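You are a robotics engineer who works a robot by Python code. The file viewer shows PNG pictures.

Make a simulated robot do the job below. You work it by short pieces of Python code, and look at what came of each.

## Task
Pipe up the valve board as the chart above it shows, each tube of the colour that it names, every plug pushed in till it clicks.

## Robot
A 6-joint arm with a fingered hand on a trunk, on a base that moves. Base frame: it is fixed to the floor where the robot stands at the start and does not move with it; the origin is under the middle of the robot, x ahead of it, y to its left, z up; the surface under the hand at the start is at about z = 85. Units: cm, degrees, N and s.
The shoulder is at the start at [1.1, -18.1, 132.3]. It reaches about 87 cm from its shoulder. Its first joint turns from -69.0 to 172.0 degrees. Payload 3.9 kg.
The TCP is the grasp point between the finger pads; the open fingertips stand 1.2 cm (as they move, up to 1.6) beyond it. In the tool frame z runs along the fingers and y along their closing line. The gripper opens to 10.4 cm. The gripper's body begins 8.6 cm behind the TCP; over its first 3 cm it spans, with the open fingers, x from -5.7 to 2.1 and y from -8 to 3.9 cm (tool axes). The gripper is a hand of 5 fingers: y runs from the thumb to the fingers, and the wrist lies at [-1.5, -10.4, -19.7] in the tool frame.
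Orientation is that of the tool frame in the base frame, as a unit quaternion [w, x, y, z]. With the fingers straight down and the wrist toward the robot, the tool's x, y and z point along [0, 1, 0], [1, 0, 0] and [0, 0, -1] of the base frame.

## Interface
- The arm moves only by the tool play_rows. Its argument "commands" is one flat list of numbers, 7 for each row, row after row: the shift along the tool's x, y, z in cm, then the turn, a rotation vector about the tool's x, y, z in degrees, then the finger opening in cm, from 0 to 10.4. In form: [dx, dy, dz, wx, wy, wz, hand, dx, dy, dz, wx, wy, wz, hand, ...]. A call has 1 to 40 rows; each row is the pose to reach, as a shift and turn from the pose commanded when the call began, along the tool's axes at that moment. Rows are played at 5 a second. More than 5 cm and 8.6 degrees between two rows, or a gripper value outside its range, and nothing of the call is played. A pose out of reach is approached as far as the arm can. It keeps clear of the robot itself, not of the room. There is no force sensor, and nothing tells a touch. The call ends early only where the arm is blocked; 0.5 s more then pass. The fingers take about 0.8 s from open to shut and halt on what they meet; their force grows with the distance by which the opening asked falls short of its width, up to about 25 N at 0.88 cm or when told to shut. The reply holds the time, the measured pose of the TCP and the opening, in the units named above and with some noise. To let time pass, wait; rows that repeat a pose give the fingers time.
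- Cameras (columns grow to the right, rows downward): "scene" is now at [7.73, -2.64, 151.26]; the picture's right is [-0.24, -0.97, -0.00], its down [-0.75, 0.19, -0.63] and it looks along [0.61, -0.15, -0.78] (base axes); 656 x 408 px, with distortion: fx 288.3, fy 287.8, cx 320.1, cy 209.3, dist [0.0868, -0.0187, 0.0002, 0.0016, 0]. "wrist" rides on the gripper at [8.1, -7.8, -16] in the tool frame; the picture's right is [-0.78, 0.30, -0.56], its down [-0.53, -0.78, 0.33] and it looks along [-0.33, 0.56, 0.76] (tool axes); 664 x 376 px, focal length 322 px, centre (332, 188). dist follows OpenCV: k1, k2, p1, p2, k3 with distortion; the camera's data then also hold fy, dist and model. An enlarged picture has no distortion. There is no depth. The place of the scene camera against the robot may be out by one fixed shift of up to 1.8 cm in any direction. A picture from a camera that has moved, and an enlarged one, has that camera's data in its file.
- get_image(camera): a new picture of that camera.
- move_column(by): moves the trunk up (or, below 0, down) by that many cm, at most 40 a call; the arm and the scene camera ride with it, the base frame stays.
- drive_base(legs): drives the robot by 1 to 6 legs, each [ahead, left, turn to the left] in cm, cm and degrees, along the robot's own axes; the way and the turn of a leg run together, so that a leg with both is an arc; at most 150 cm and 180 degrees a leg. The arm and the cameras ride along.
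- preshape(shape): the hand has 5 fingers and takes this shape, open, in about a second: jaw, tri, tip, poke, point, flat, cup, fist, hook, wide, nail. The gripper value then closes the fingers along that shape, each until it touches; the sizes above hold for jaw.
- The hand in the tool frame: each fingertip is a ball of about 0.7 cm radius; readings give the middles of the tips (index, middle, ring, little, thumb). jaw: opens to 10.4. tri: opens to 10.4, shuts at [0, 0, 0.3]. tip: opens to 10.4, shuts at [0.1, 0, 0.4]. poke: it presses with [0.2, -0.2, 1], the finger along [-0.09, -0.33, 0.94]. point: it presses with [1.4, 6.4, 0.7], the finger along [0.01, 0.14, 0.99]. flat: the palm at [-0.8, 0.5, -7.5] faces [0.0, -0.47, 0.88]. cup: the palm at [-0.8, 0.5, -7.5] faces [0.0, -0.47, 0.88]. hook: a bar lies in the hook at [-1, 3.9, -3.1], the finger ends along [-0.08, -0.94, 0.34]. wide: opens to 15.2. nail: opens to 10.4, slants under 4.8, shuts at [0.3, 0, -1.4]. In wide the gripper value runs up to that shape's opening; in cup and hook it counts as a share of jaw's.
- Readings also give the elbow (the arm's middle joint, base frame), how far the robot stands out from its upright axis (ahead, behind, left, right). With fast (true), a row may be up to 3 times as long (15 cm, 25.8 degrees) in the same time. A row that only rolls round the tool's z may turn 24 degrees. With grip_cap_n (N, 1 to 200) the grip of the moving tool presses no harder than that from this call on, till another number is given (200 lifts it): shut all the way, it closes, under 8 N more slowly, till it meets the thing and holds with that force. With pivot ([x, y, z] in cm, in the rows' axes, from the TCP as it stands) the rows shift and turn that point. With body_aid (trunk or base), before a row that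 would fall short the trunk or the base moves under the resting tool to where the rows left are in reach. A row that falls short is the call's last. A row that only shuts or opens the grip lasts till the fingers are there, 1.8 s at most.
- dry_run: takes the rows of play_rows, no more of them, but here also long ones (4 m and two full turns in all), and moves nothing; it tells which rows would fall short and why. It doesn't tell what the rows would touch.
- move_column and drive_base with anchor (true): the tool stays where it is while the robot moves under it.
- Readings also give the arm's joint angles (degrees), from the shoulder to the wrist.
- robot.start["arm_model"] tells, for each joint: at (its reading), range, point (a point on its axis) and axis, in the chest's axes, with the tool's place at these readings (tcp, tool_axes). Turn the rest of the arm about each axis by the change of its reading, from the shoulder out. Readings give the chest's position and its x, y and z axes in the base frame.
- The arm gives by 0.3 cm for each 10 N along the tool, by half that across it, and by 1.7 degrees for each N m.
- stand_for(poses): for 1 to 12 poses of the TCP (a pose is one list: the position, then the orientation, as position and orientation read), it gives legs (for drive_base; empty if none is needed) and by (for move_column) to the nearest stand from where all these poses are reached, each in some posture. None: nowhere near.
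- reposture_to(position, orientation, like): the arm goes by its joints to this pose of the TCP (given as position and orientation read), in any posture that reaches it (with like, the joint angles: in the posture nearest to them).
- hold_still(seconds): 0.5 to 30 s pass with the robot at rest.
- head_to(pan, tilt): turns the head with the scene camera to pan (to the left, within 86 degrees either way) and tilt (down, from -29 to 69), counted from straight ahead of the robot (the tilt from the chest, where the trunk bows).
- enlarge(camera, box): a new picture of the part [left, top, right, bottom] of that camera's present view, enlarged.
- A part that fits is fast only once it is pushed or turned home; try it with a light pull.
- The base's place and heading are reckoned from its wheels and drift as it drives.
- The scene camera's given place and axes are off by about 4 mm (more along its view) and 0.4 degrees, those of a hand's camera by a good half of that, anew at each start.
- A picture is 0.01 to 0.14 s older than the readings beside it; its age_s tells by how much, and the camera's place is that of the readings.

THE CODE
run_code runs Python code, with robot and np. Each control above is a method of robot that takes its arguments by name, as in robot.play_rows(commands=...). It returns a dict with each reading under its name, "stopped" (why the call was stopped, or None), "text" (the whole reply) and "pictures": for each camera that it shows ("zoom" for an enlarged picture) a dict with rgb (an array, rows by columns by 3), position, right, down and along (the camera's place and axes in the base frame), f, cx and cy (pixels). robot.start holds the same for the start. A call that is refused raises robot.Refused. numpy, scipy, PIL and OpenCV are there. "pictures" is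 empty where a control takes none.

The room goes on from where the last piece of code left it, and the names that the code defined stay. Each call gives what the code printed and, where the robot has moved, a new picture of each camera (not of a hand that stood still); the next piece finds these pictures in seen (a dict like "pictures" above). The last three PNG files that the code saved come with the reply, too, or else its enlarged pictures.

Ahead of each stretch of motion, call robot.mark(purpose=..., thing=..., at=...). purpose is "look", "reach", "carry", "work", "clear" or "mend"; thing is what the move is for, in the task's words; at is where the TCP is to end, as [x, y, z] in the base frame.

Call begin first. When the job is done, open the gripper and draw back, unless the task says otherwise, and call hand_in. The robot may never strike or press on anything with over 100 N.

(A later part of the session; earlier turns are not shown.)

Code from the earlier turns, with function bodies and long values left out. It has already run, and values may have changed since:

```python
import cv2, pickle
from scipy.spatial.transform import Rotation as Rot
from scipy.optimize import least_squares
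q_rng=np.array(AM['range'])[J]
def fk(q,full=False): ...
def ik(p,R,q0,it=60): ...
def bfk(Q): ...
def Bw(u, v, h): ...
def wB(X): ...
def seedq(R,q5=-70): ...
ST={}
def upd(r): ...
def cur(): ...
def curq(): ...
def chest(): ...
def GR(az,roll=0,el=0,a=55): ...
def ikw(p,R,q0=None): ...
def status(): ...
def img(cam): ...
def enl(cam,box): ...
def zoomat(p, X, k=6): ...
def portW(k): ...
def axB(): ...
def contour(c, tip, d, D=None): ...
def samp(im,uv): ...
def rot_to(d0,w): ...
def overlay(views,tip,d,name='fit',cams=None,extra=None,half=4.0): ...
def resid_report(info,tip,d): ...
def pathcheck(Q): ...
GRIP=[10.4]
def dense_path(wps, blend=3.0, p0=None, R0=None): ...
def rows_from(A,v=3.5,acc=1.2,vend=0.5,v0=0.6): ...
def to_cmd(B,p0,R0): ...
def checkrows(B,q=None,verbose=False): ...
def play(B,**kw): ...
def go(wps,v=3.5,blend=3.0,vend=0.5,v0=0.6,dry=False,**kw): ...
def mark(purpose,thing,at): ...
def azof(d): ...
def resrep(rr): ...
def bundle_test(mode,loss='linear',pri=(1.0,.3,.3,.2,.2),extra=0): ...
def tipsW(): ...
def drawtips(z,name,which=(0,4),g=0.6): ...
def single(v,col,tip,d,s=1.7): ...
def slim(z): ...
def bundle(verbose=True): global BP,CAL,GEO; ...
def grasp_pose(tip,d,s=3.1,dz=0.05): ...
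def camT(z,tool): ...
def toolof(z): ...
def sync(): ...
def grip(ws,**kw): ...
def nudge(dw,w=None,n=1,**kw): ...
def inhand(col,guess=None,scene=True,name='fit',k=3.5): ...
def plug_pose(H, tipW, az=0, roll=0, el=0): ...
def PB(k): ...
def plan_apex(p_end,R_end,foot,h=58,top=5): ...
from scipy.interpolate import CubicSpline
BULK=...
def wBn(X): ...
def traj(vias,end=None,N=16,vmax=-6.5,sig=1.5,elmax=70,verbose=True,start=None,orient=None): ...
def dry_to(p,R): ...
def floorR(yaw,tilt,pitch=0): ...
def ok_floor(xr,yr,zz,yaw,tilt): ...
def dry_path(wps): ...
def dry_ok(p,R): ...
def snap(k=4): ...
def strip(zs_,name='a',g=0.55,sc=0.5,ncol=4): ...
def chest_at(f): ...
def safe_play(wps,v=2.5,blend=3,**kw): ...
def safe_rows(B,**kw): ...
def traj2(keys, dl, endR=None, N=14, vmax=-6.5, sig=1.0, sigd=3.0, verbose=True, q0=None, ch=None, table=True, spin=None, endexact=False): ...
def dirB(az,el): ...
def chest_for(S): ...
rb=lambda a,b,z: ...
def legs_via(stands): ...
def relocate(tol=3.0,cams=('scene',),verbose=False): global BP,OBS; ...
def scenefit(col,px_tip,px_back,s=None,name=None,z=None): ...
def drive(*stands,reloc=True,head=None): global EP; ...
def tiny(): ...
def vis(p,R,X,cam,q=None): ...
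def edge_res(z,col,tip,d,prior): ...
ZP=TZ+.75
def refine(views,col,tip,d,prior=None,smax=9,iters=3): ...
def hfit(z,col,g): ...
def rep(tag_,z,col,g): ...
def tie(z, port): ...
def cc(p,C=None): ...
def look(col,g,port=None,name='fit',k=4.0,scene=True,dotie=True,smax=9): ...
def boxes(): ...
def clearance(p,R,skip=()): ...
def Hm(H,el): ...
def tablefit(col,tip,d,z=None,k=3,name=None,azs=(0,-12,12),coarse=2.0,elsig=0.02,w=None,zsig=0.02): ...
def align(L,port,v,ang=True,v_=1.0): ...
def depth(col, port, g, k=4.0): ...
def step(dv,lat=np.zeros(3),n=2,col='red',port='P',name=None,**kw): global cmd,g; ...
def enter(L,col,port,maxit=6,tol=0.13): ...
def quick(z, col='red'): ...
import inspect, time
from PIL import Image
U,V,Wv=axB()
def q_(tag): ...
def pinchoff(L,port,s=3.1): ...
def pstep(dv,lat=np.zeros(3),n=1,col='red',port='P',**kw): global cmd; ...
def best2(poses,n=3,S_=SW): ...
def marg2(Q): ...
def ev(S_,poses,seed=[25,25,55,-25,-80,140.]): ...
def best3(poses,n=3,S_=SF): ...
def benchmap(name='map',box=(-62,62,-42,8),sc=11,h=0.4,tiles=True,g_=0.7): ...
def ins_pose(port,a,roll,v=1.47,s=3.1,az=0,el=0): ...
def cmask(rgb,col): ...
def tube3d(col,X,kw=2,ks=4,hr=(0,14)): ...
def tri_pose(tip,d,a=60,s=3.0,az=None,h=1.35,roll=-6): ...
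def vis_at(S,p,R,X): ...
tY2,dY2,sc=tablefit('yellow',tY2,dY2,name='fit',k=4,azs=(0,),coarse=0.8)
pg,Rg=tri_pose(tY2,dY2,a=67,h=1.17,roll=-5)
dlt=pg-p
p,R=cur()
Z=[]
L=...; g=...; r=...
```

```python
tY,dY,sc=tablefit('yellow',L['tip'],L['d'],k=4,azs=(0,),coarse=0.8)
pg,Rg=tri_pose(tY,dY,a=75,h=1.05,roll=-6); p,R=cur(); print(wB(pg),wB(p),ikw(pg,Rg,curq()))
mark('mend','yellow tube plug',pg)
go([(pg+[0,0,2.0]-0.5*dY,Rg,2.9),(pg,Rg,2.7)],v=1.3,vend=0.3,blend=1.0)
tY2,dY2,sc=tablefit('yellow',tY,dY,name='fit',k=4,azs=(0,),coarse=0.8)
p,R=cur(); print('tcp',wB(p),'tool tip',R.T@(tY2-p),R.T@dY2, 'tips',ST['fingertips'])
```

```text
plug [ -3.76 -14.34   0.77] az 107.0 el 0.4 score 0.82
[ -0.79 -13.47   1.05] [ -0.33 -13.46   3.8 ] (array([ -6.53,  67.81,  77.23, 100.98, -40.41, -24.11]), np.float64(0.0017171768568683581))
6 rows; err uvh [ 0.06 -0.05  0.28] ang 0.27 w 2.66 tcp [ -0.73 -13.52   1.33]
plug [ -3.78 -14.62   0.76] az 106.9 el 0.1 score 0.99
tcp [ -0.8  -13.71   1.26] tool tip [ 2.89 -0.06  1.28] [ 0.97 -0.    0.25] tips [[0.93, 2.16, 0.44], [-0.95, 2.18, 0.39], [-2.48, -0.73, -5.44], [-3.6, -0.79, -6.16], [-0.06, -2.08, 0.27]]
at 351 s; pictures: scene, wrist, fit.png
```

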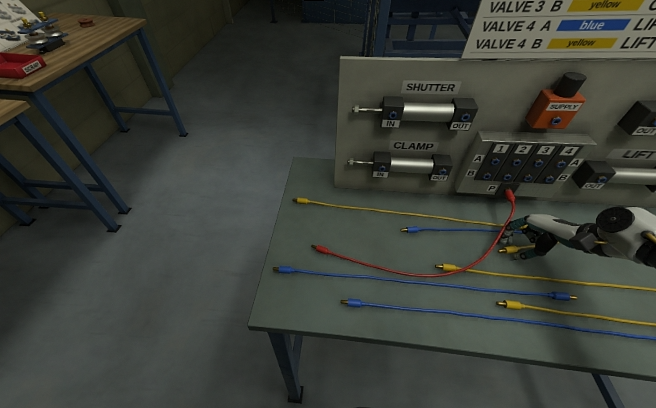

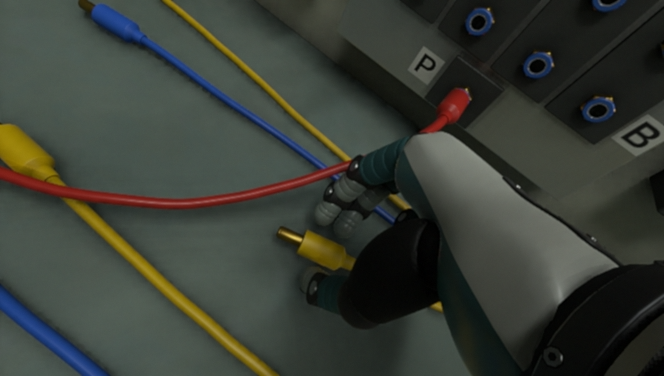

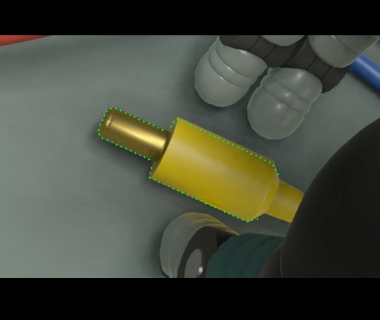

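```python
r=grip([1.9,0],grip_cap_n=9); print(r['fingertips'],r['grip_width'])
sync(); p,R=cur(); g=(R.T@(tY2-p),R.T@dY2)
L=look('yellow',g,name='fit'); g=L['H']; print(wB(L['tip']),wB(cur()[0]))
```

```text
[[0.73, 1.62, 0.37], [-0.74, 1.65, 0.27], [-2.37, -0.54, -6.36], [-3.56, -0.89, -6.93], [0.19, -1.13, 0.15]] 1.8
t 352.8 tool tip [2.91 0.35 1.27] s 2.97 out 0.12 a 74.3 yaw 0.1 pts [52, 35] | rel port  az 106.7 el -0.7 ties []
[ -3.98 -14.08   0.63] [ -0.87 -13.55   1.06]
at 353 s; pictures: scene, wrist, fit.png
```

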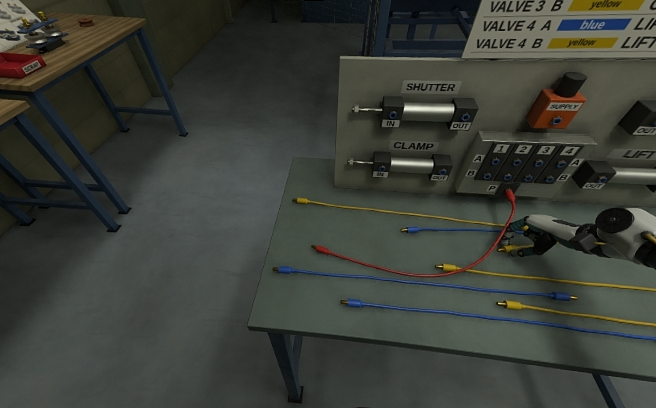

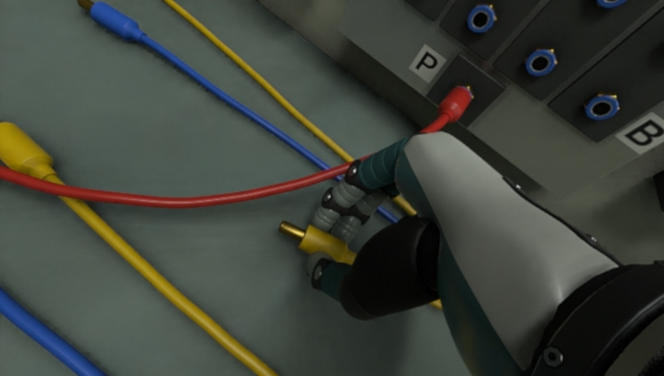

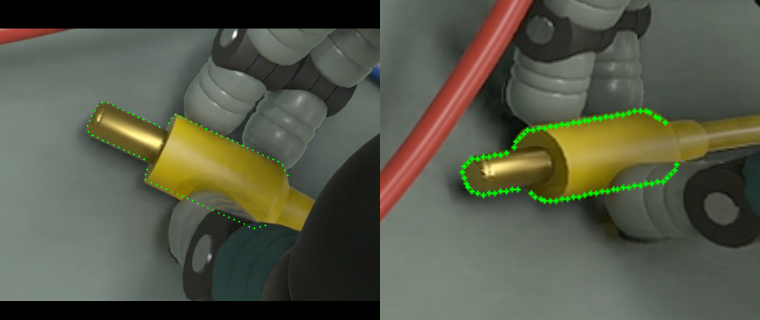

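```python
from scipy.interpolate import splprep, splev
NR=34; LT=66.; DS=LT/(NR-1)
def resamp(P,n=NR,L=LT):
    P=np.array(P,float)
    if P.shape[1]==2: P=np.c_[P,np.full(len(P),0.3)]
    s=np.r_[0,np.cumsum(np.linalg.norm(np.diff(P,axis=0),axis=1))]; c=CubicSpline(s,P,bc_type='natural'); t=np.linspace(0,s[-1]+6,600); Q=c(t); S=np.r_[0,np.cumsum(np.linalg.norm(np.diff(Q,axis=0),axis=1))]
    return np.stack([np.interp(np.linspace(0,L,n),S,Q[:,i]) for i in range(3)],1)
def dB(az,el): az,el=np.radians([az,el]); return np.array([-np.cos(el)*np.sin(az),np.cos(el)*np.cos(az),np.sin(el)])
def rodsim(X,keys,EI=650.,mu=0.8,mp=12.,speed=14.,fixtail=None,settle=0.6):
    # X nodes (board frame), node 0 = held tip; keys: (tip u,v,h, az, el)
    X=X.copy(); Vv=np.zeros_like(X); m=np.full(NR,DS); m[:3]+=mp/3; m[-3:]+=mp/3; kb=np.full(NR-2,EI/DS**3); kb[:2]*=3; kb[-2:]*=3; dt=4e-4; G=981.
    d0=X[0]-X[2]; d0/=np.linalg.norm(d0); K=np.array([np.r_[X[0],np.degrees(np.arctan2(-d0[0],d0[1])),np.degrees(np.arcsin(d0[2]))]]+[np.array(k,float) for k in keys])
    T=np.r_[0,np.cumsum(np.maximum(np.linalg.norm(np.diff(K[:,:3],axis=0),axis=1),np.abs(np.diff(K[:,3:],axis=0)).max(1)/3)/speed+1e-3)]; n=int((T[-1]+settle)/dt); ts=np.arange(n)*dt
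    KK=np.stack([np.interp(ts,T,K[:,i]) for i in range(5)],1); a,e=np.radians(KK[:,3]),np.radians(KK[:,4]); D=np.c_[-np.cos(e)*np.sin(a),np.cos(e)*np.cos(a),np.sin(e)]; out=[]; ik_=1; off=np.arange(3)[:,None]*DS
    for i in range(n):
        F=np.zeros_like(X); F[:,2]-=m; E=X[1:]-X[:-1]; l=np.sqrt((E*E).sum(1)); f=(1500*(l-DS)/DS/l)[:,None]*E; F[:-1]+=f; F[1:]-=f
        c=kb[:,None]*(E[1:]-E[:-1]); F[:-2]-=c; F[1:-1]+=2*c; F[2:]-=c
        Vv+=dt*G*F/m[:,None]; Vv*=1-6*dt
        on=(X[:,2]+dt*Vv[:,2]<0.3)&(X[:,1]>-38.7)&(abs(X[:,0])<60)&(X[:,2]>-0.5); dv=np.where(on,(0.3-X[:,2])/dt-Vv[:,2],0); Vv[:,2]+=dv; sp=np.hypot(Vv[:,0],Vv[:,1])+1e-9; Vv[:,:2]*=np.maximum(0,1-mu*dv/sp)[:,None]
        X+=dt*Vv; X[:,1]=np.minimum(X[:,1],5.2); X[:3]=KK[i,:3]-off*D[i]; Vv[:3]=0
        if fixtail is not None: X[-3:]=fixtail; Vv[-3:]=0
        if ik_<len(T) and ts[i]>=T[ik_]: out.append(X.copy()); ik_+=1
    out.append(X.copy()); return out
def tailof(X): d=X[-1]-X[-3]; return np.r_[X[-1],np.degrees(np.arctan2(-d[0],d[1]))].round(1)
def drawrods(sets,name='rod',base='map.png',box=(-62,62,-42,8),sc=11):
    im=np.array(Image.open(base)); cols=[(255,0,255),(0,255,0),(0,255,255),(255,128,0),(255,255,255),(0,0,0)]
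    for j,X in enumerate(sets):
        P=np.c_[(X[:,0]-box[0])*sc,(box[3]-X[:,1])*sc].astype(np.int32); cv2.polylines(im,[P],False,cols[j%6],2); cv2.line(im,tuple(P[-1]),tuple(P[-3]),cols[j%6],8)
    Image.fromarray(im).save(name+'.png')
X0=resamp([(-3.9,-14.2),(0,-13),(14,-7.9),(27,-4.8),(38,-3.9),(56.5,-4.3)]); print(X0[-1])
t0=time.time(); res_=[]
for keys in ([(-2,-14,4,107,0),(-6,-10,11,40,5),(-6.9,-4,12,0,0),(-6.9,1.5,11.9,0,0)],
             [(-2,-14,4,107,0),(-10,-30,12,110,15),(-12,-24,14,40,10),(-6.9,-6,12,0,0),(-6.9,1.5,11.9,0,0)],
             [(-2,-14,4,107,0),(-8,-32,22,110,35),(-12,-38,30,80,45),(-10,-22,20,20,20),(-6.9,-6,12,0,0),(-6.9,1.5,11.9,0,0)]):
    o=rodsim(X0,keys); res_.append(o[-1]); print([tailof(x).tolist() for x in o])
print(time.time()-t0); drawrods(res_)
```

```text
[60.58 -4.48  0.3 ]
[[60.6, -4.5, 0.3, -92.7], [56.0, -4.1, 0.3, -84.4], [50.7, -4.7, 0.3, -79.4], [50.2, -4.8, 0.3, -79.4], [50.1, -4.8, 0.3, -79.4]]
[[60.6, -4.5, 0.3, -92.7], [49.8, -4.7, 0.3, -73.3], [45.2, -6.1, 0.3, -67.2], [44.9, -6.2, 0.3, -67.0], [44.9, -6.2, 0.3, -67.0], [44.9, -6.2, 0.3, -67.0]]
[[60.6, -4.5, 0.3, -92.7], [46.6, -5.8, 0.3, -67.4], [35.8, -11.0, 0.3, -57.8], [34.9, -11.5, 0.3, -57.2], [34.9, -11.5, 0.3, -57.2], [34.9, -11.5, 0.3, -57.2], [34.9, -11.5, 0.3, -57.3]]
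2.71694016456604
at 353 s; pictures: rod.png
```

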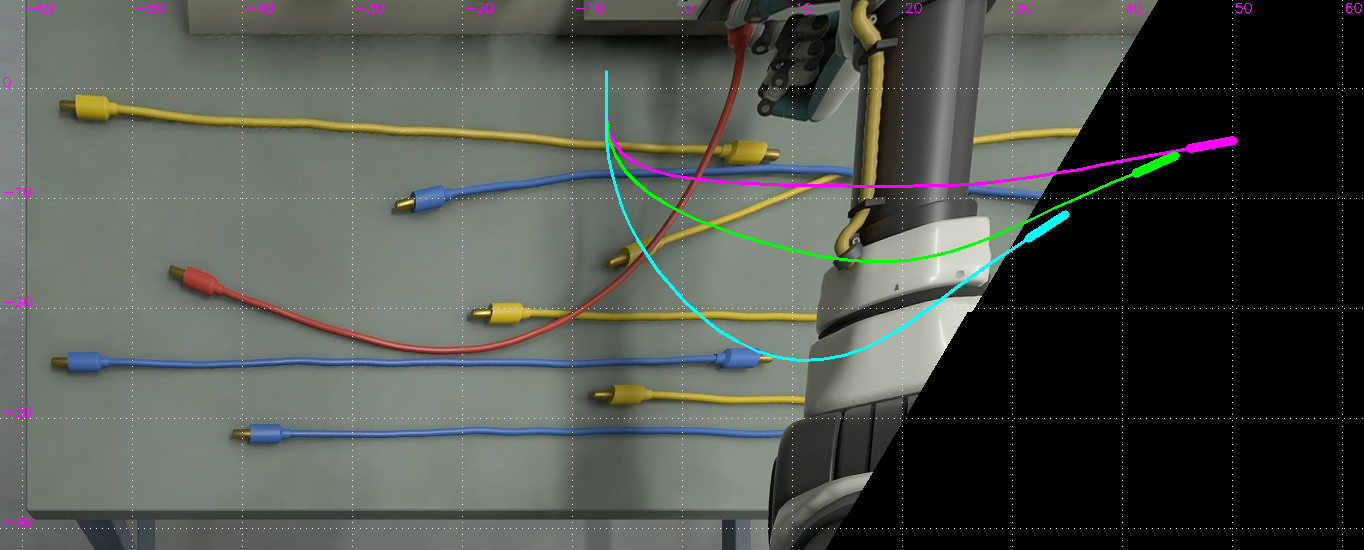

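```python
mark('carry','yellow tube plug to port 1B',portW('1B')-4*V)
side=np.cross(dY2,[0,0,1.]); side*=np.sign(-side@V)
r=nudge(np.array([0,0,1.6])+0.6*side,n=2,grip_cap_n=13); print(r['fingertips'],r['grip_width'])
L=look('yellow',g,name='fit'); g=L['H']; print(wB(L['tip']))
res_=[]
for far in ([-16,-38,22],[-20,-40,22],[-22,-40,26]):
    keys=[(-4,-19,6,110,5),(-11,-30,14,115,20),(*far,105,28),(-14,-26,19,45,18),(-7,-9,13,5,3),(-6.9,-0.5,11.9,0,0)]
    o=rodsim(X0,keys); res_.append(o[-1]); print([tailof(x).tolist() for x in o[2::3]])
drawrods(res_)
```

```text
[[0.77, 1.13, 0.22], [-0.91, 0.98, 0.29], [-2.56, -0.46, -6.58], [-3.7, -0.63, -7.05], [0.11, -0.5, 0.1]] 0.97
t 353.8 tool tip [ 2.45 -0.01  2.82] s 2.86 out 1.87 a 77.1 yaw -3.1 pts [46, 4] | rel port  az 110.2 el 1.7 ties []
[ -3.67 -14.85   0.49]
[[37.4, -9.1, 0.3, -62.3], [36.7, -9.5, 0.3, -61.8]]
[[33.4, -11.1, 0.3, -61.4], [32.6, -11.4, 0.3, -61.0]]
[[29.9, -12.8, 0.3, -61.5], [29.1, -13.2, 0.3, -61.2]]
at 354 s; pictures: scene, wrist, fit.png, rod.png
```

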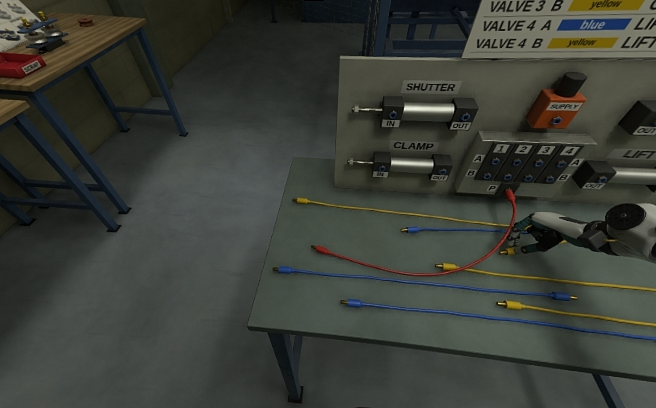

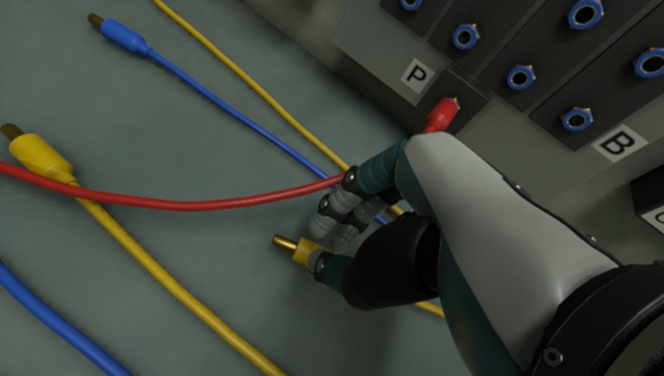

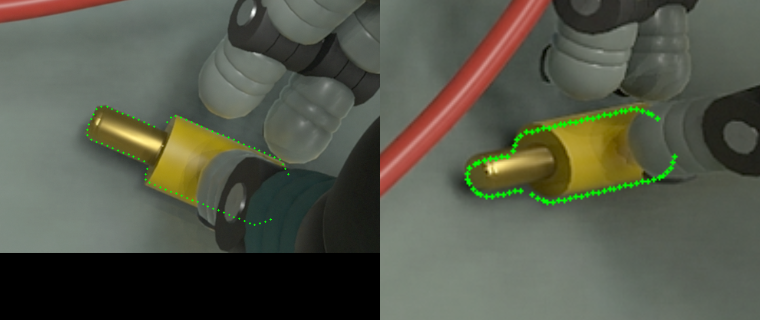

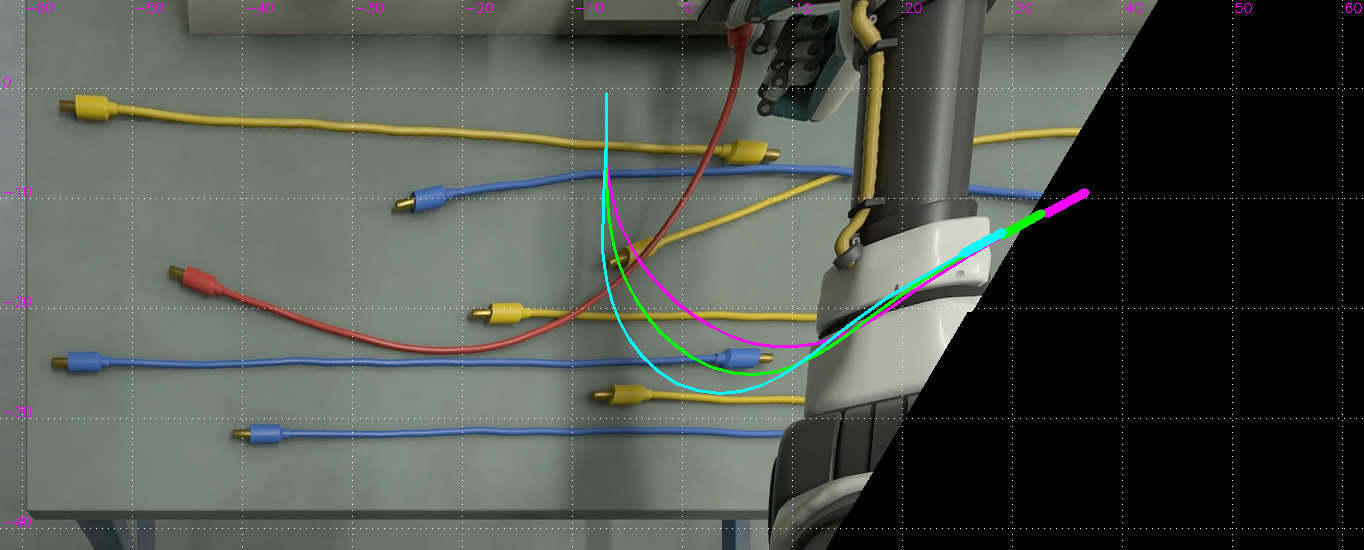

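```python
t_=L['tip'].copy(); t_[2]=ZP
tY,dY,sc=tablefit('yellow',t_,dY2,k=4,azs=(0,),coarse=0.8)
pg,Rg=tri_pose(tY,dY,a=71,h=1.30,roll=-4); p,R=cur()
mark('mend','yellow tube plug',pg)
go([(pg+[0,0,1.2],Rg,2.5),(pg,Rg,2.4)],v=1.0,vend=0.25,blend=0.6)
tY2,dY2,sc=tablefit('yellow',tY,dY,name='fit',k=4,azs=(0,),coarse=0.8)
p,R=cur(); print('tcp',wB(p),'tool tip',R.T@(tY2-p),R.T@dY2, 'tips',ST['fingertips'])
```

```text
plug [ -3.64 -15.     0.76] az 108.9 el 0.2 score 0.77
5 rows; err uvh [-0.01 -0.06  0.25] ang 0.31 w 2.21 tcp [ -0.71 -14.07   1.55]
plug [ -3.64 -14.8    0.74] az 107.0 el -0.8 score 1.0
tcp [ -0.73 -13.92   1.46] tool tip [2.63 0.07 1.69] [0.94 0.03 0.34] tips [[0.84, 1.9, 0.36], [-0.8, 1.83, 0.47], [-2.53, -0.67, -5.5], [-3.58, -0.94, -6.24], [0.01, -1.96, 0.36]]
at 355 s; pictures: scene, wrist, fit.png
```

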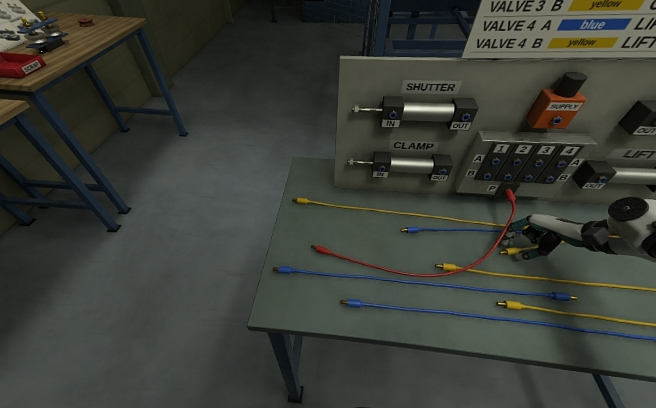

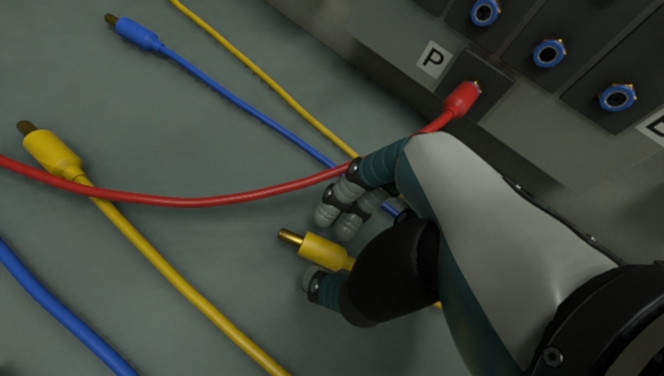

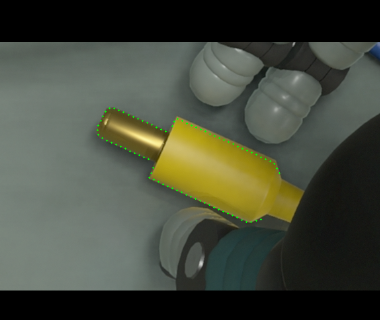

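```python
r=grip([1.9,1.9],grip_cap_n=25); print(r['fingertips'],r['grip_width'],wB(np.array(r['position'])))
hs=[]
for i in range(4): sync(); hs.append(wB(cur()[0]))
print(np.mean(hs,0),np.std(hs,0))
p,R=cur(); s=img('scene'); z=zoomat(s,p,6); Image.fromarray((255*(z['rgb'][120:290,220:460]/255.)**0.7).astype(np.uint8)).resize((840,595),Image.BICUBIC).save('a.png')
```

```text
[[0.91, 1.63, 0.51], [-0.91, 1.63, 0.44], [-2.53, -0.67, -5.5], [-3.59, -0.82, -6.22], [0.05, -1.66, 0.24]] 1.78 [ -0.69 -14.08   1.54]
[ -0.71 -13.93   1.45] [0. 0. 0.]
at 356 s; pictures: scene, wrist, a.png
```

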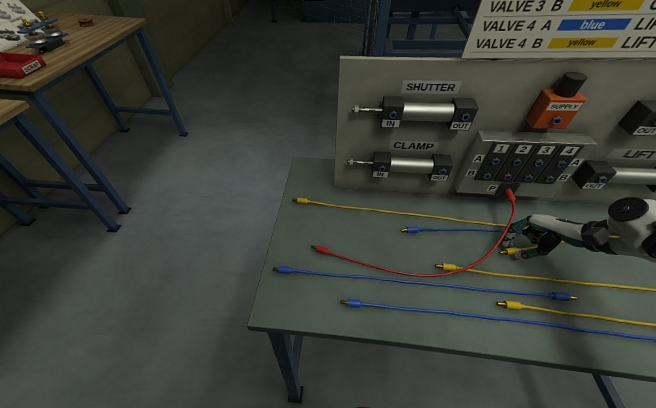

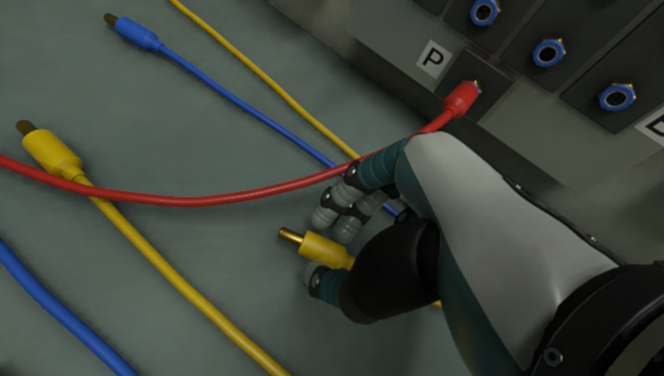

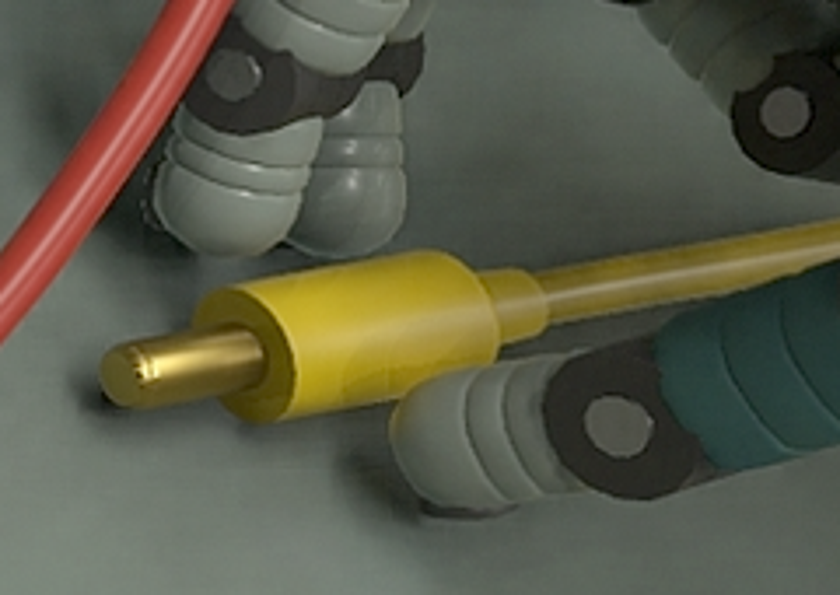

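```python
r=nudge([0,0,-0.22],n=1); sync(); print(wB(np.array(r['position'])),wB(cur()[0]))
r=grip([1.5,1.12]); print(r['fingertips'],r['grip_width'],wB(np.array(r['position'])))
sync(); p,R=cur(); g=(R.T@(tY2-p),R.T@dY2)
L=look('yellow',g,name='fit'); g=L['H']; print(wB(L['tip']),wB(cur()[0]))
```

```text
[ -0.73 -14.01   1.19] [ -0.81 -14.09   1.19]
[[0.78, 1.2, 0.47], [-0.92, 1.49, 0.29], [-2.51, -0.69, -6.23], [-3.63, -0.71, -6.81], [0.1, -1.15, 0.28]] 1.31 [ -0.76 -14.04   1.16]
t 358.8 tool tip [2.67 0.03 1.54] s 2.85 out 0.05 a 66.3 yaw -0.4 pts [56, 13] | rel port  az 108.9 el -4.5 ties []
[ -3.73 -15.04   0.58] [ -0.84 -14.13   1.15]
at 359 s; pictures: scene, wrist, fit.png
```

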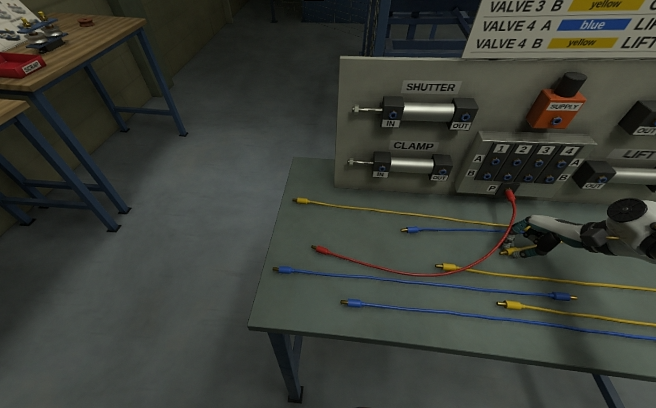

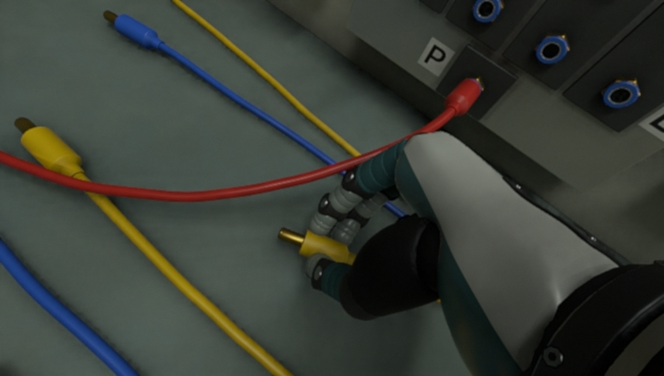

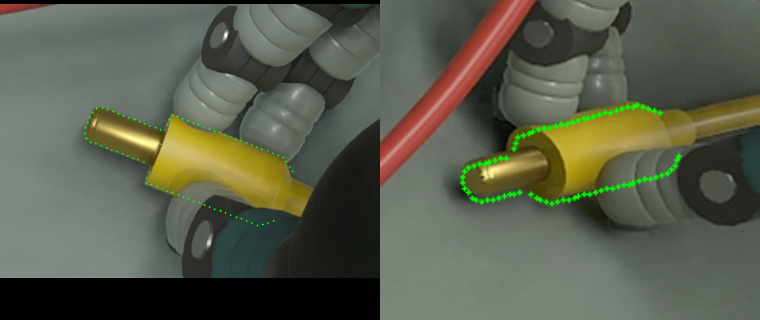

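```python
mark('carry','yellow tube plug to port 1B',portW('1B')-4*V)
p,R=cur()
r=upd(robot.play_rows(commands=[float(x) for h in (0.2,0.5,1.0,1.7) for x in [*(R.T@(np.array([0,0,h])+0.3*h*side)),0,0,0,1.12]])); print(r['fingertips'],r['grip_width'])
L=look('yellow',g,name='fit'); g=L['H']; print(wB(L['tip']))
```

```text
[[0.92, 1.13, 0.43], [-0.86, 1.33, 0.35], [-2.51, -0.56, -6.2], [-3.6, -0.69, -6.66], [0.07, -1.4, 0.35]] 1.23
t 360.1 tool tip [ 2.7  -0.26  1.47] s 2.86 out 0.22 a 71.3 yaw -4.7 pts [40, 35] | rel port  az 113.7 el 0.3 ties []
[ -3.51 -15.78   2.3 ]
at 360 s; pictures: scene, wrist, fit.png
```

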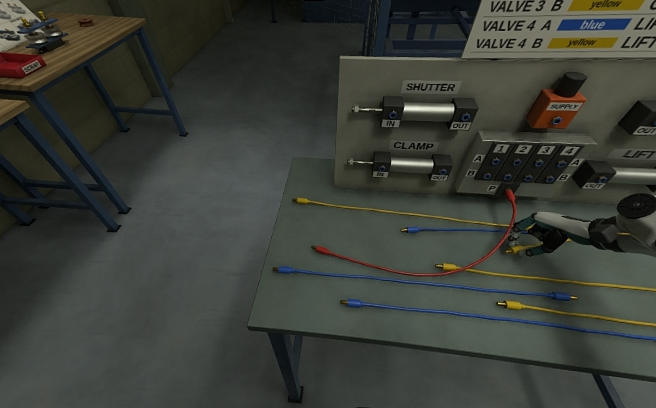

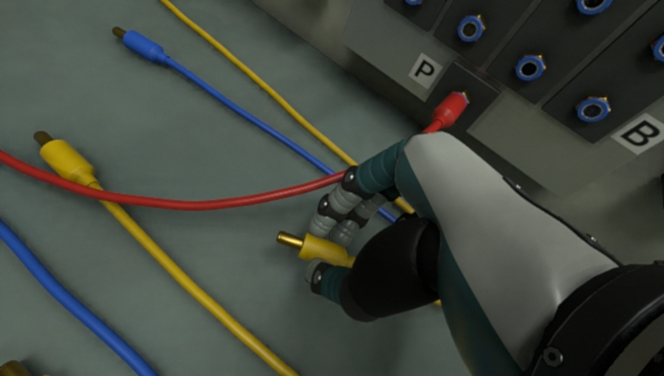

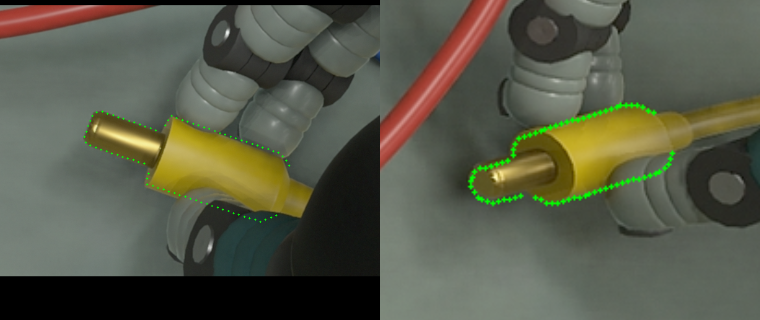

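```python
def hand_pose(H,tipW,roll=0,az=0,el=0):
    tl,dl=H; a=np.degrees(np.arctan2(dl[0],dl[2])); Rn=GR(az,roll,el,a); dn=np.array([np.sin(np.radians(a)),0,np.cos(np.radians(a))])
    ax=np.cross(dl,dn); s=np.linalg.norm(ax); R=Rn@(Rot.from_rotvec(ax/s*np.arcsin(min(1,s))).as_matrix() if s>1e-9 else np.eye(3))
    return tipW-R@tl,R
def kk(u,v,h,az,el): d=dirB(az,el); return (Bw(u,v,h)-3.1*d,d)
pe,Re=hand_pose(g,portW('1B')-2.0*V,roll=25)
print(clearance(pe+3.6*V,Re,skip=('port1B',)))
keys=[kk(-4,-20,6,112,5),kk(-11,-30,14,115,20),kk(-21,-40,26,105,28),kk(-20,-35,25,75,25),kk(-13,-24,19,35,15),kk(-7.5,-10,13.5,5,3),(pe,V)]
A,Q,dev=traj2(keys,g[1],endR=Re,endexact=True,N=20,sigd=4,vmax=0.5)
B=rows_from(A,v=3.2); B[:,7]=GRIP[0]; print(len(B),checkrows(B),min(clearance(b[:3],Rot.from_quat(b[3:7]).as_matrix(),skip=('table',))[0] for b in B))
```

```text
[(0.9, 'supply', 'cam'), (0.9, 'port1A', 1)]
[ -1. -15.   3.] az 114 el 0 dev 0 zaz 98 [ -5.  70.  75. 108. -47. -27.] maxv -8.0
[ -3. -21.   7.] az 115 el 10 dev 2 zaz 141 [-12.  82.  83. 114. -62. -11.] maxv -12.0
[ -8. -28.  12.] az 114 el 18 dev 1 zaz 157 [-14.  91.  92. 121. -74.   3.] maxv -13.0
[-12. -33.  18.] az 111 el 23 dev 0 zaz 164 [-13.  96. 102. 130. -84.  15.] maxv -13.0
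[-17. -38.  23.] az 105 el 28 dev 2 zaz 165 [-10.  98. 108. 139. -91.  28.] maxv -14.0
[-18. -38.  24.] az 88 el 28 dev 1 zaz 156 [ -9.  95. 105. 145. -95.  41.] maxv -14.0
[-16. -34.  23.] az 65 el 24 dev 0 zaz 138 [ -9.  88.  93. 146. -98.  54.] maxv -13.0
[-13. -28.  19.] az 45 el 16 dev 3 zaz 118 [ -3.  79.  80. 140. -99.  68.] maxv -10.0
[-10. -21.  16.] az 31 el 5 dev 9 zaz 102 [ 10.  71.  74. 119. -98.  85.] maxv -6.0
[ -7. -12.  13.] az 17 el -3 dev 12 zaz 87 [  25.   58.   76.   76. -100.  101.] maxv -1.0
[-7. -5. 12.] az 0 el 0 dev 0 zaz 50 [  36.   36.   78.   16. -104.  108.] maxv 2.0
38 {'margin': -24.4, 'maxstep': 15.9, 'arm_clear': 21.0, 'q': array([-53., 138.,  87., 110., -34., 143.])} (0.6, 'supply', 'cam')
at 360 s; pictures: none, as the robot has not moved
```

```python
def detJ(Q):
    Q=np.atleast_2d(np.array(Q,float)); pp,RR,pts,axs=bfk(Q)
    Jm=np.concatenate([np.cross(axs,pp[:,None]-pts)/30,axs],2).transpose(0,2,1); return np.linalg.det(Jm),np.linalg.svd(Jm,compute_uv=False)[:,-1]
d_,s_=detJ(Q)
for q,a,b in zip(Q,d_,s_): print(q.round(0),round(a,3),round(b,3))
print(detJ([[20,50,74,42,-71,114],[7,73,68,113,-65,-21],[41,43,33,-17,-94,151],curq()]))
print(robot.start['arm_model'])
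p0,R0=cur(); print(robot.dry_run(commands=[float(x) for x in to_cmd(B[:40],p0,R0).ravel()])['text'])
```

```text
[ -5.  70.  75. 108. -47. -27.] -0.374 0.159
[ -9.  77.  78. 111. -55. -19.] -0.317 0.119
[-12.  82.  83. 114. -62. -11.] -0.247 0.085
[-13.  87.  87. 118. -68.  -4.] -0.176 0.059
[-14.  91.  92. 121. -74.   3.] -0.114 0.038
[-14.  94.  97. 125. -79.   9.] -0.064 0.022
[-13.  96. 102. 130. -84.  15.] -0.033 0.012
[-12.  98. 106. 135. -87.  22.] -0.025 0.009
[-10.  98. 108. 139. -91.  28.] -0.037 0.015
[ -9.  97. 108. 143. -93.  34.] -0.064 0.026
[ -9.  95. 105. 145. -95.  41.] -0.105 0.041
[ -9.  92.  99. 146. -97.  47.] -0.17 0.063
[ -9.  88.  93. 146. -98.  54.] -0.256 0.09
[ -7.  83.  86. 144. -99.  61.] -0.353 0.118
[ -3.  79.  80. 140. -99.  68.] -0.441 0.139
[  3.  75.  76. 132. -99.  76.] -0.506 0.151
[ 10.  71.  74. 119. -98.  85.] -0.551 0.157
[ 18.  66.  74. 100. -99.  94.] -0.59 0.164
[  25.   58.   76.   76. -100.  101.] -0.648 0.18
[  31.   48.   77.   47. -102.  106.] -0.764 0.217
[  36.   36.   78.   16. -104.  108.] -0.975 0.283
(array([-0.75, -0.42, -0.63, -0.35]), array([0.25, 0.13, 0.12, 0.15]))
{'at': [9.57, 126.47, 0.0, 126.76, -78.52, 46.64, -138.65], 'range': [[-66.0, 170.0], [-23.0, 147.0], [0.0, 0.0], [2.0, 144.0], [-164.0, 164.0], [-115.0, 115.0], [-172.0, 172.0]], 'point': [[4.02, -10.72, 0.14], [4.02, -17.69, 0.17], [3.04, -25.65, 6.01], [3.7, -44.23, 20.15], [13.46, -41.49, 19.73], [27.7, -26.97, 12.72], [31.03, -26.98, 8.34]], 'axis': [[0.0, -1.0, 0.0033], [-0.9861, -0.0005, -0.166], [0.0, 0.0, 0.0], [-0.1335, 0.5971, 0.791], [0.8491, 0.4805, -0.2194], [-0.5274, 0.7483, -0.4023], [0.6041, -0.0027, -0.7969]], 'slides': [False, False, False, False, False, False, False], 'tcp': [38.2, -25.54, -6.98], 'tool_axes': [[-0.0012, 1.0, -0.0043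], [1.0, 0.0013, 0.0029], [0.0029, -0.0043, -1.0]]}
every row is in reach
fingertips at the last pose, as now bent (base frame): [[68.2, -14.1, 97.1], [66.6, -14.2, 96.5], [63.2, -15.5, 102.6], [62.0, -15.5, 102.8], [67.0, -11.9, 97.9]]
at 360 s; pictures: scene, wrist
```

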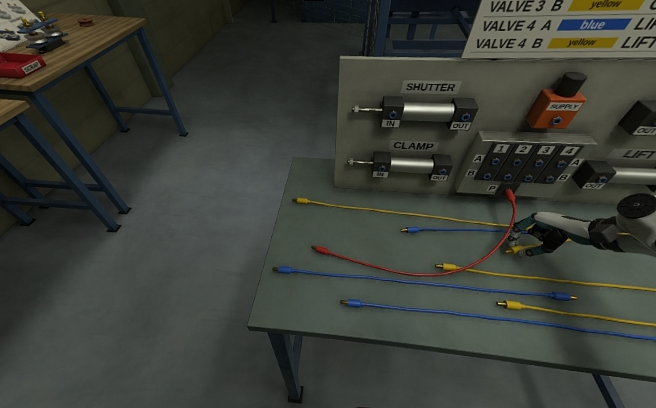

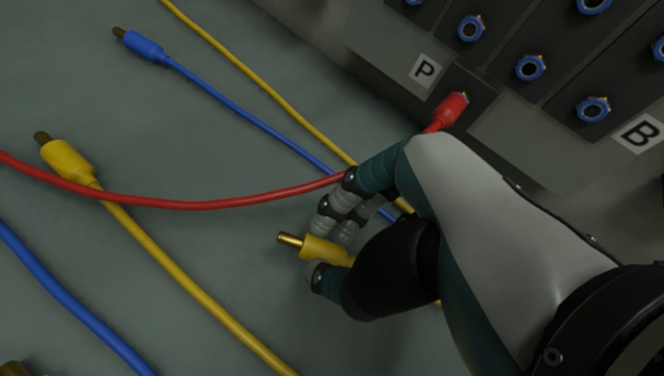

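```python
def traj3(keys,dl,endR=None,N=16,vmax=0.5,sig=1.0,sigd=4.0,verbose=True,start=None,ch=None,endexact=True,rollmax=(-15,35),dmin=0.22,qend=None,hmin=3):
    c,C=ch or chest()
    if start is None: p0,R0=cur(); q0,_=ikw(p0,R0,curq())
    else: q0=start
    p0,R0=fk(q0); p0=c+C@p0; R0=C@R0
    K=np.array([np.r_[p0,R0@dl]]+[np.r_[p,d/np.linalg.norm(d)] for p,d in keys])
    seg=np.maximum(np.linalg.norm(np.diff(K[:,:3],axis=0),axis=1),np.linalg.norm(np.diff(K[:,3:],axis=0),axis=1)*22)+1e-6; S=np.r_[0,np.cumsum(seg)]
    ref=np.stack([np.interp(np.linspace(0,S[-1],N+1),S,K[:,i]) for i in range(6)],1); ref[:,3:]/=np.linalg.norm(ref[:,3:],axis=1)[:,None]
    qe=None
    if endexact:
        Rc=C.T@endR; best_=None
        for sd in ([qend] if qend is not None else [seedq(Rc),np.array([25,40,60,0,-85,140.]),q0]):
            q_,e=ik(C.T@(K[-1,:3]-c),Rc,np.array(sd,float))
            if e<0.1 and q_[4]<0 and detJ(q_)[0][0]<0 and (best_ is None or marg2(q_[None])[0]>marg2(best_[None])[0]+1): best_=q_
        assert best_ is not None,'end unreachable'; qe=best_
    def full(x): return np.vstack([q0,x.reshape(-1,6)]+([qe] if endexact else []))
    def f(x):
        Q=full(x); p,R,jp,axs=bfk(Q); Jm=np.concatenate([np.cross(axs,p[:,None]-jp)/30,axs],2); dj=-np.linalg.det(Jm); p=c+p@C.T; R=C@R
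        hp=wBn(p[:,None]+np.einsum('nij,kj->nki',R,BULK[:,:3])); d=R@dl; ro=np.degrees(np.arcsin(-R[:,2,1]))
        lim=np.minimum(Q-q_rng[:,0],q_rng[:,1]-Q); lim[:,2]=np.minimum(Q[:,2]-12,140-Q[:,2]); lim[:,4]=np.minimum(lim[:,4],-Q[:,4]-8)
        r=[((p-ref[:,:3])/sig).ravel(),((d-ref[:,3:])*57.3/sigd).ravel(),(np.diff(Q,axis=0)/8).ravel(),(np.diff(Q,2,axis=0)/2.5).ravel(),np.clip(12-lim,0,None).ravel()/1.0,np.clip(dmin-dj,0,None)/0.015,np.clip(ro-rollmax[1],0,None)/3,np.clip(rollmax[0]-ro,0,None)/3]
        eb=wBn(c+jp[:,2]@C.T); wr=wBn(c+jp[:,4]@C.T); cl=[np.hypot(np.clip(-39-(eb*(1-s)+wr*s)[:,1],0,None),np.clip((eb*(1-s)+wr*s)[:,2],0,None)) for s in (0,.3,.6)]
        r+=[np.clip(hp[...,1]+BULK[:,3]-vmax,0,None)[1:-1].ravel()/0.5,np.clip(np.minimum(hmin,np.minimum(hp[0,:,2],hp[-1,:,2])-BULK[:,3])-(hp[...,2]-BULK[:,3]),0,None).ravel()/0.3,np.clip(10-np.array(cl),0,None).ravel()/0.5]
        if endR is not None and not endexact: r.append(np.degrees(Rot.from_matrix(endR.T@R[-1]).as_rotvec())/2.0)
        return np.concatenate(r)
    nf=N-1 if endexact else N
    x0=np.array([q0+((qe if endexact else q0)-q0)*s for s in np.linspace(0,1,N+1)[1:nf+1]]).ravel()
    s=least_squares(f,x0,max_nfev=60); Q=full(s.x)
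    Qd=CubicSpline(np.arange(N+1),Q,bc_type='natural')(np.linspace(0,N,N*40+1)); p,R,_,_=bfk(Qd); p=c+p@C.T; R=C@R
    qs=Rot.from_matrix(R).as_quat()
    for i in range(1,len(qs)):
        if qs[i]@qs[i-1]<0: qs[i]*=-1
    if verbose:
        dj=detJ(Qd[::80])[0]
        for j,i in enumerate(range(0,len(p),80)):
            d=R[i]@dl; print(wB(p[i]).round(0),'az',round(azof(d)),'el',round(np.degrees(np.arcsin(d[2]))),'roll',round(np.degrees(np.arcsin(-R[i][2,1]))),Qd[i].round(0),'det',round(dj[j],2))
    return np.c_[p,qs,np.full(len(p),GRIP[0])]
def mincl(B,skip=('table',)): return min(clearance(b[:3],Rot.from_quat(b[3:7]).as_matrix(),skip=skip)[0] for b in B)
def simpath(X,A,H,step=40,**kw):
    ks=[]
    for a in A[step::step]:
        R=Rot.from_quat(a[3:7]).as_matrix(); d=R@H[1]; ks.append((*wB(a[:3]+R@H[0]),azof(d),np.degrees(np.arcsin(d[2]))))
    return rodsim(X,ks,**kw)
pe,Re=hand_pose(g,portW('1B')-2.0*V,roll=22); print(clearance(pe+3.6*V,Re,skip=('port1B',)))
keys=[kk(-5,-20,6,112,5),kk(-13,-29,13,112,15),kk(-24,-38,24,100,25),kk(-22,-33,24,70,22),kk(-14,-23,18,30,12),kk(-7.5,-10,13.5,3,2),(pe,V)]
A=traj3(keys,g[1],endR=Re,N=20,sigd=6)
B=rows_from(A,v=3.2); B[:,7]=GRIP[0]; print(len(B),checkrows(B),mincl(B))
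o=simpath(X0,A,g); print(tailof(o[-1])); drawrods([o[-1]])
```

```text
[(0.9, 'port1A', 1), (1.2, 'board', 'cam')]
[ -1. -15.   3.] az 114 el 0 roll -4 [ -5.  70.  75. 108. -47. -27.] det -0.37
[ -4. -21.   7.] az 115 el 11 roll 15 [ -9.  79.  83. 112. -62. -10.] det -0.29
[ -9. -26.  11.] az 114 el 19 roll 30 [-10.  84.  92. 117. -74.   4.] det -0.22
[-14. -31.  16.] az 115 el 27 roll 38 [ -7.  86. 101. 123. -83.  14.] det -0.22
[-20. -34.  21.] az 118 el 30 roll 40 [ -0.  85. 112. 127. -88.  26.] det -0.23
[-22. -34.  23.] az 111 el 21 roll 45 [  8.  82. 119. 119. -92.  44.] det -0.23
[-20. -29.  22.] az 87 el 3 roll 48 [ 11.  78. 120. 101. -99.  70.] det -0.21
[-15. -24.  18.] az 54 el -11 roll 42 [   8.   74.  117.   84. -103.   98.] det -0.2
[-11. -19.  15.] az 28 el -10 roll 32 [   8.   68.  112.   66. -103.  114.] det -0.25
[ -7. -12.  13.] az 11 el -1 roll 28 [  17.   53.  100.   42. -103.  116.] det -0.52
[-7. -5. 12.] az 0 el 0 roll 22 [  36.   35.   78.   11. -104.  107.] det -1.01
36 {'margin': 10.6, 'maxstep': 10.6, 'arm_clear': 20.9, 'q': array([  36.,   35.,   78.,   11., -104.,  107.])} (2.7, 'supply', 'cam')
[ 29.6 -11.9   0.3 -65.4]
at 360 s; pictures: rod.png
```

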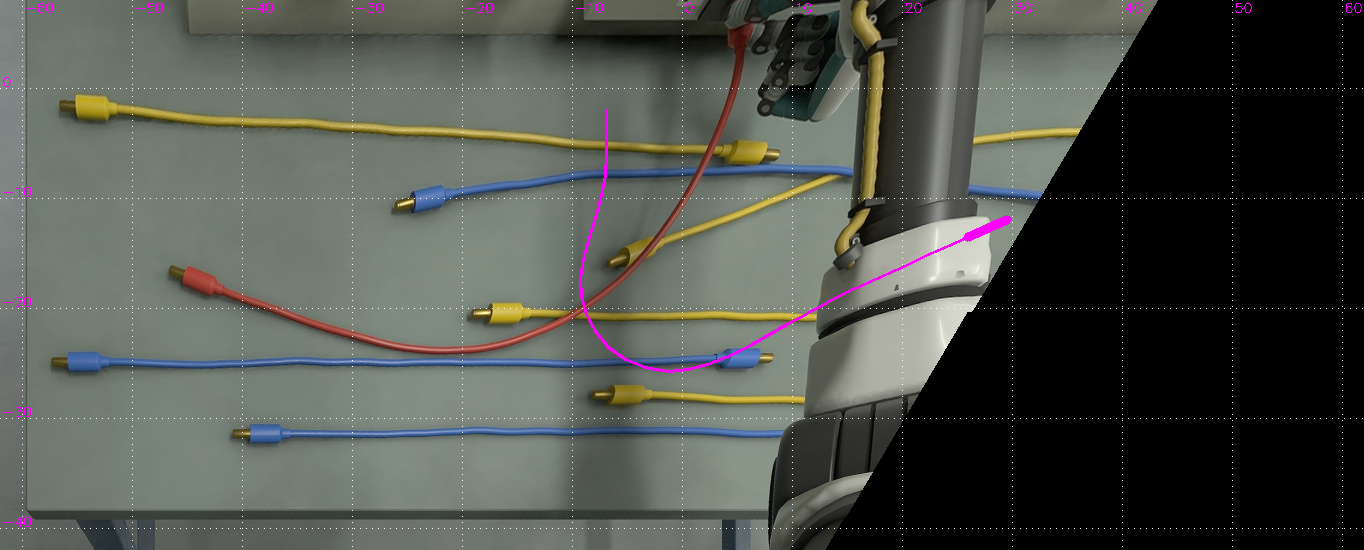

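```python
keys=[kk(-5,-20,6,112,5),kk(-13,-30,13,112,15),kk(-26,-42,26,105,25),kk(-23,-35,25,72,20),kk(-14,-23,18,30,10),kk(-7.5,-10,13.5,3,2),(pe,V)]
A=traj3(keys,g[1],endR=Re,N=20,sigd=6,verbose=False); o=simpath(X0,A,g); print(tailof(o[-1]))
i1=int(np.argmax(np.linalg.norm(A[:,:3]-Bw(35,-10,0),axis=1))); print(i1,wB(A[i1,:3]))
B=rows_from(A[:i1+1],v=3.0); B[:,7]=GRIP[0]; ck=checkrows(B); print(len(B),ck,mincl(B))
assert ck['margin']>5
r=safe_rows(B); print(r['fingertips'],r['grip_width'])
z=snap(); rep('far',z,'yellow',g); strip([z],sc=0.8)
```

```text
[ 25.9 -13.9   0.3 -63.5]
383 [-23.72 -38.53  24.14]
17 {'margin': 21.6, 'maxstep': 5.5, 'arm_clear': 20.9, 'q': array([  7.,  83., 122., 129., -92.,  36.])} (6.7, 'portP', 6)
17 rows; err uvh [-0.02  0.09 -0.13] ang 0.29 w 0.99 tcp [-23.74 -38.44  24.01]
[[0.83, 1.12, 0.39], [-0.89, 1.16, 0.39], [-2.51, -0.71, -5.79], [-3.55, -0.74, -6.4], [-0.05, -1.17, 0.29]] 0.99
far t 364.8 tip [ 2.7  -0.1   1.47] s 2.85 out 0.22 a 71.3 yaw -0.0 sc 0.0 w 0.99
at 365 s; pictures: scene, wrist, a.png
```

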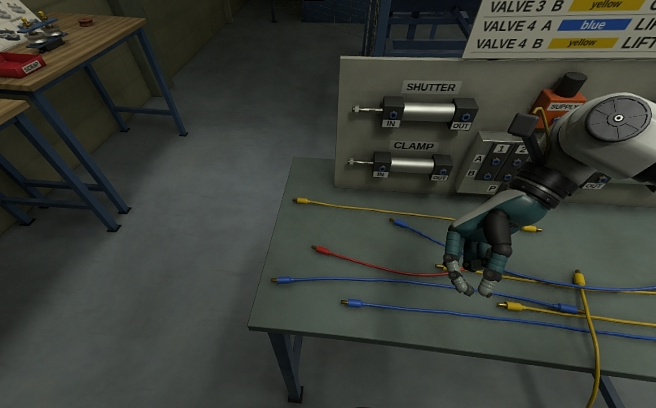

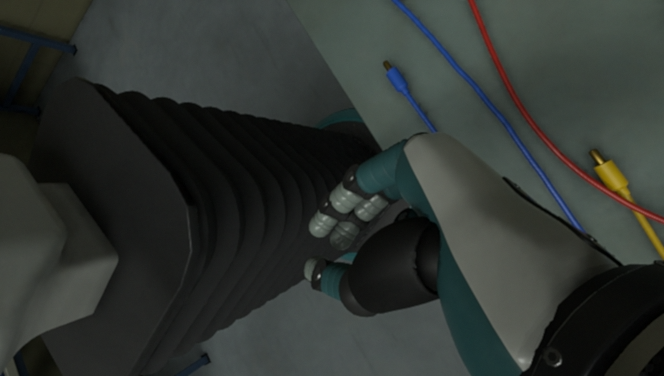

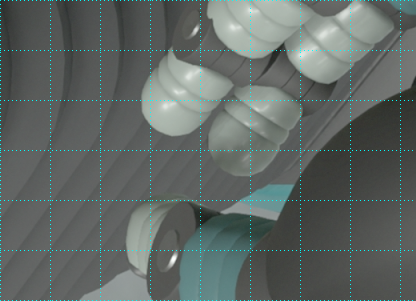

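```python
benchmap(box=(-62,62,-46,8)); status()
s=img('scene'); z=enl('scene',[460,200,656,322]); Image.fromarray((255*(z['rgb']/255.)**0.7).astype(np.uint8)).resize((1312,816),Image.BICUBIC).save('a.png')
```

```text
t 364.8 tcp B [-23.74 -38.44  24.01] q [  7.7  81.6 122.8 128.8 -93.3  37.5] w 0.99 stand [-41.82 -70.48  17.83 127.02]
at 375 s; pictures: map.png, a.png
```

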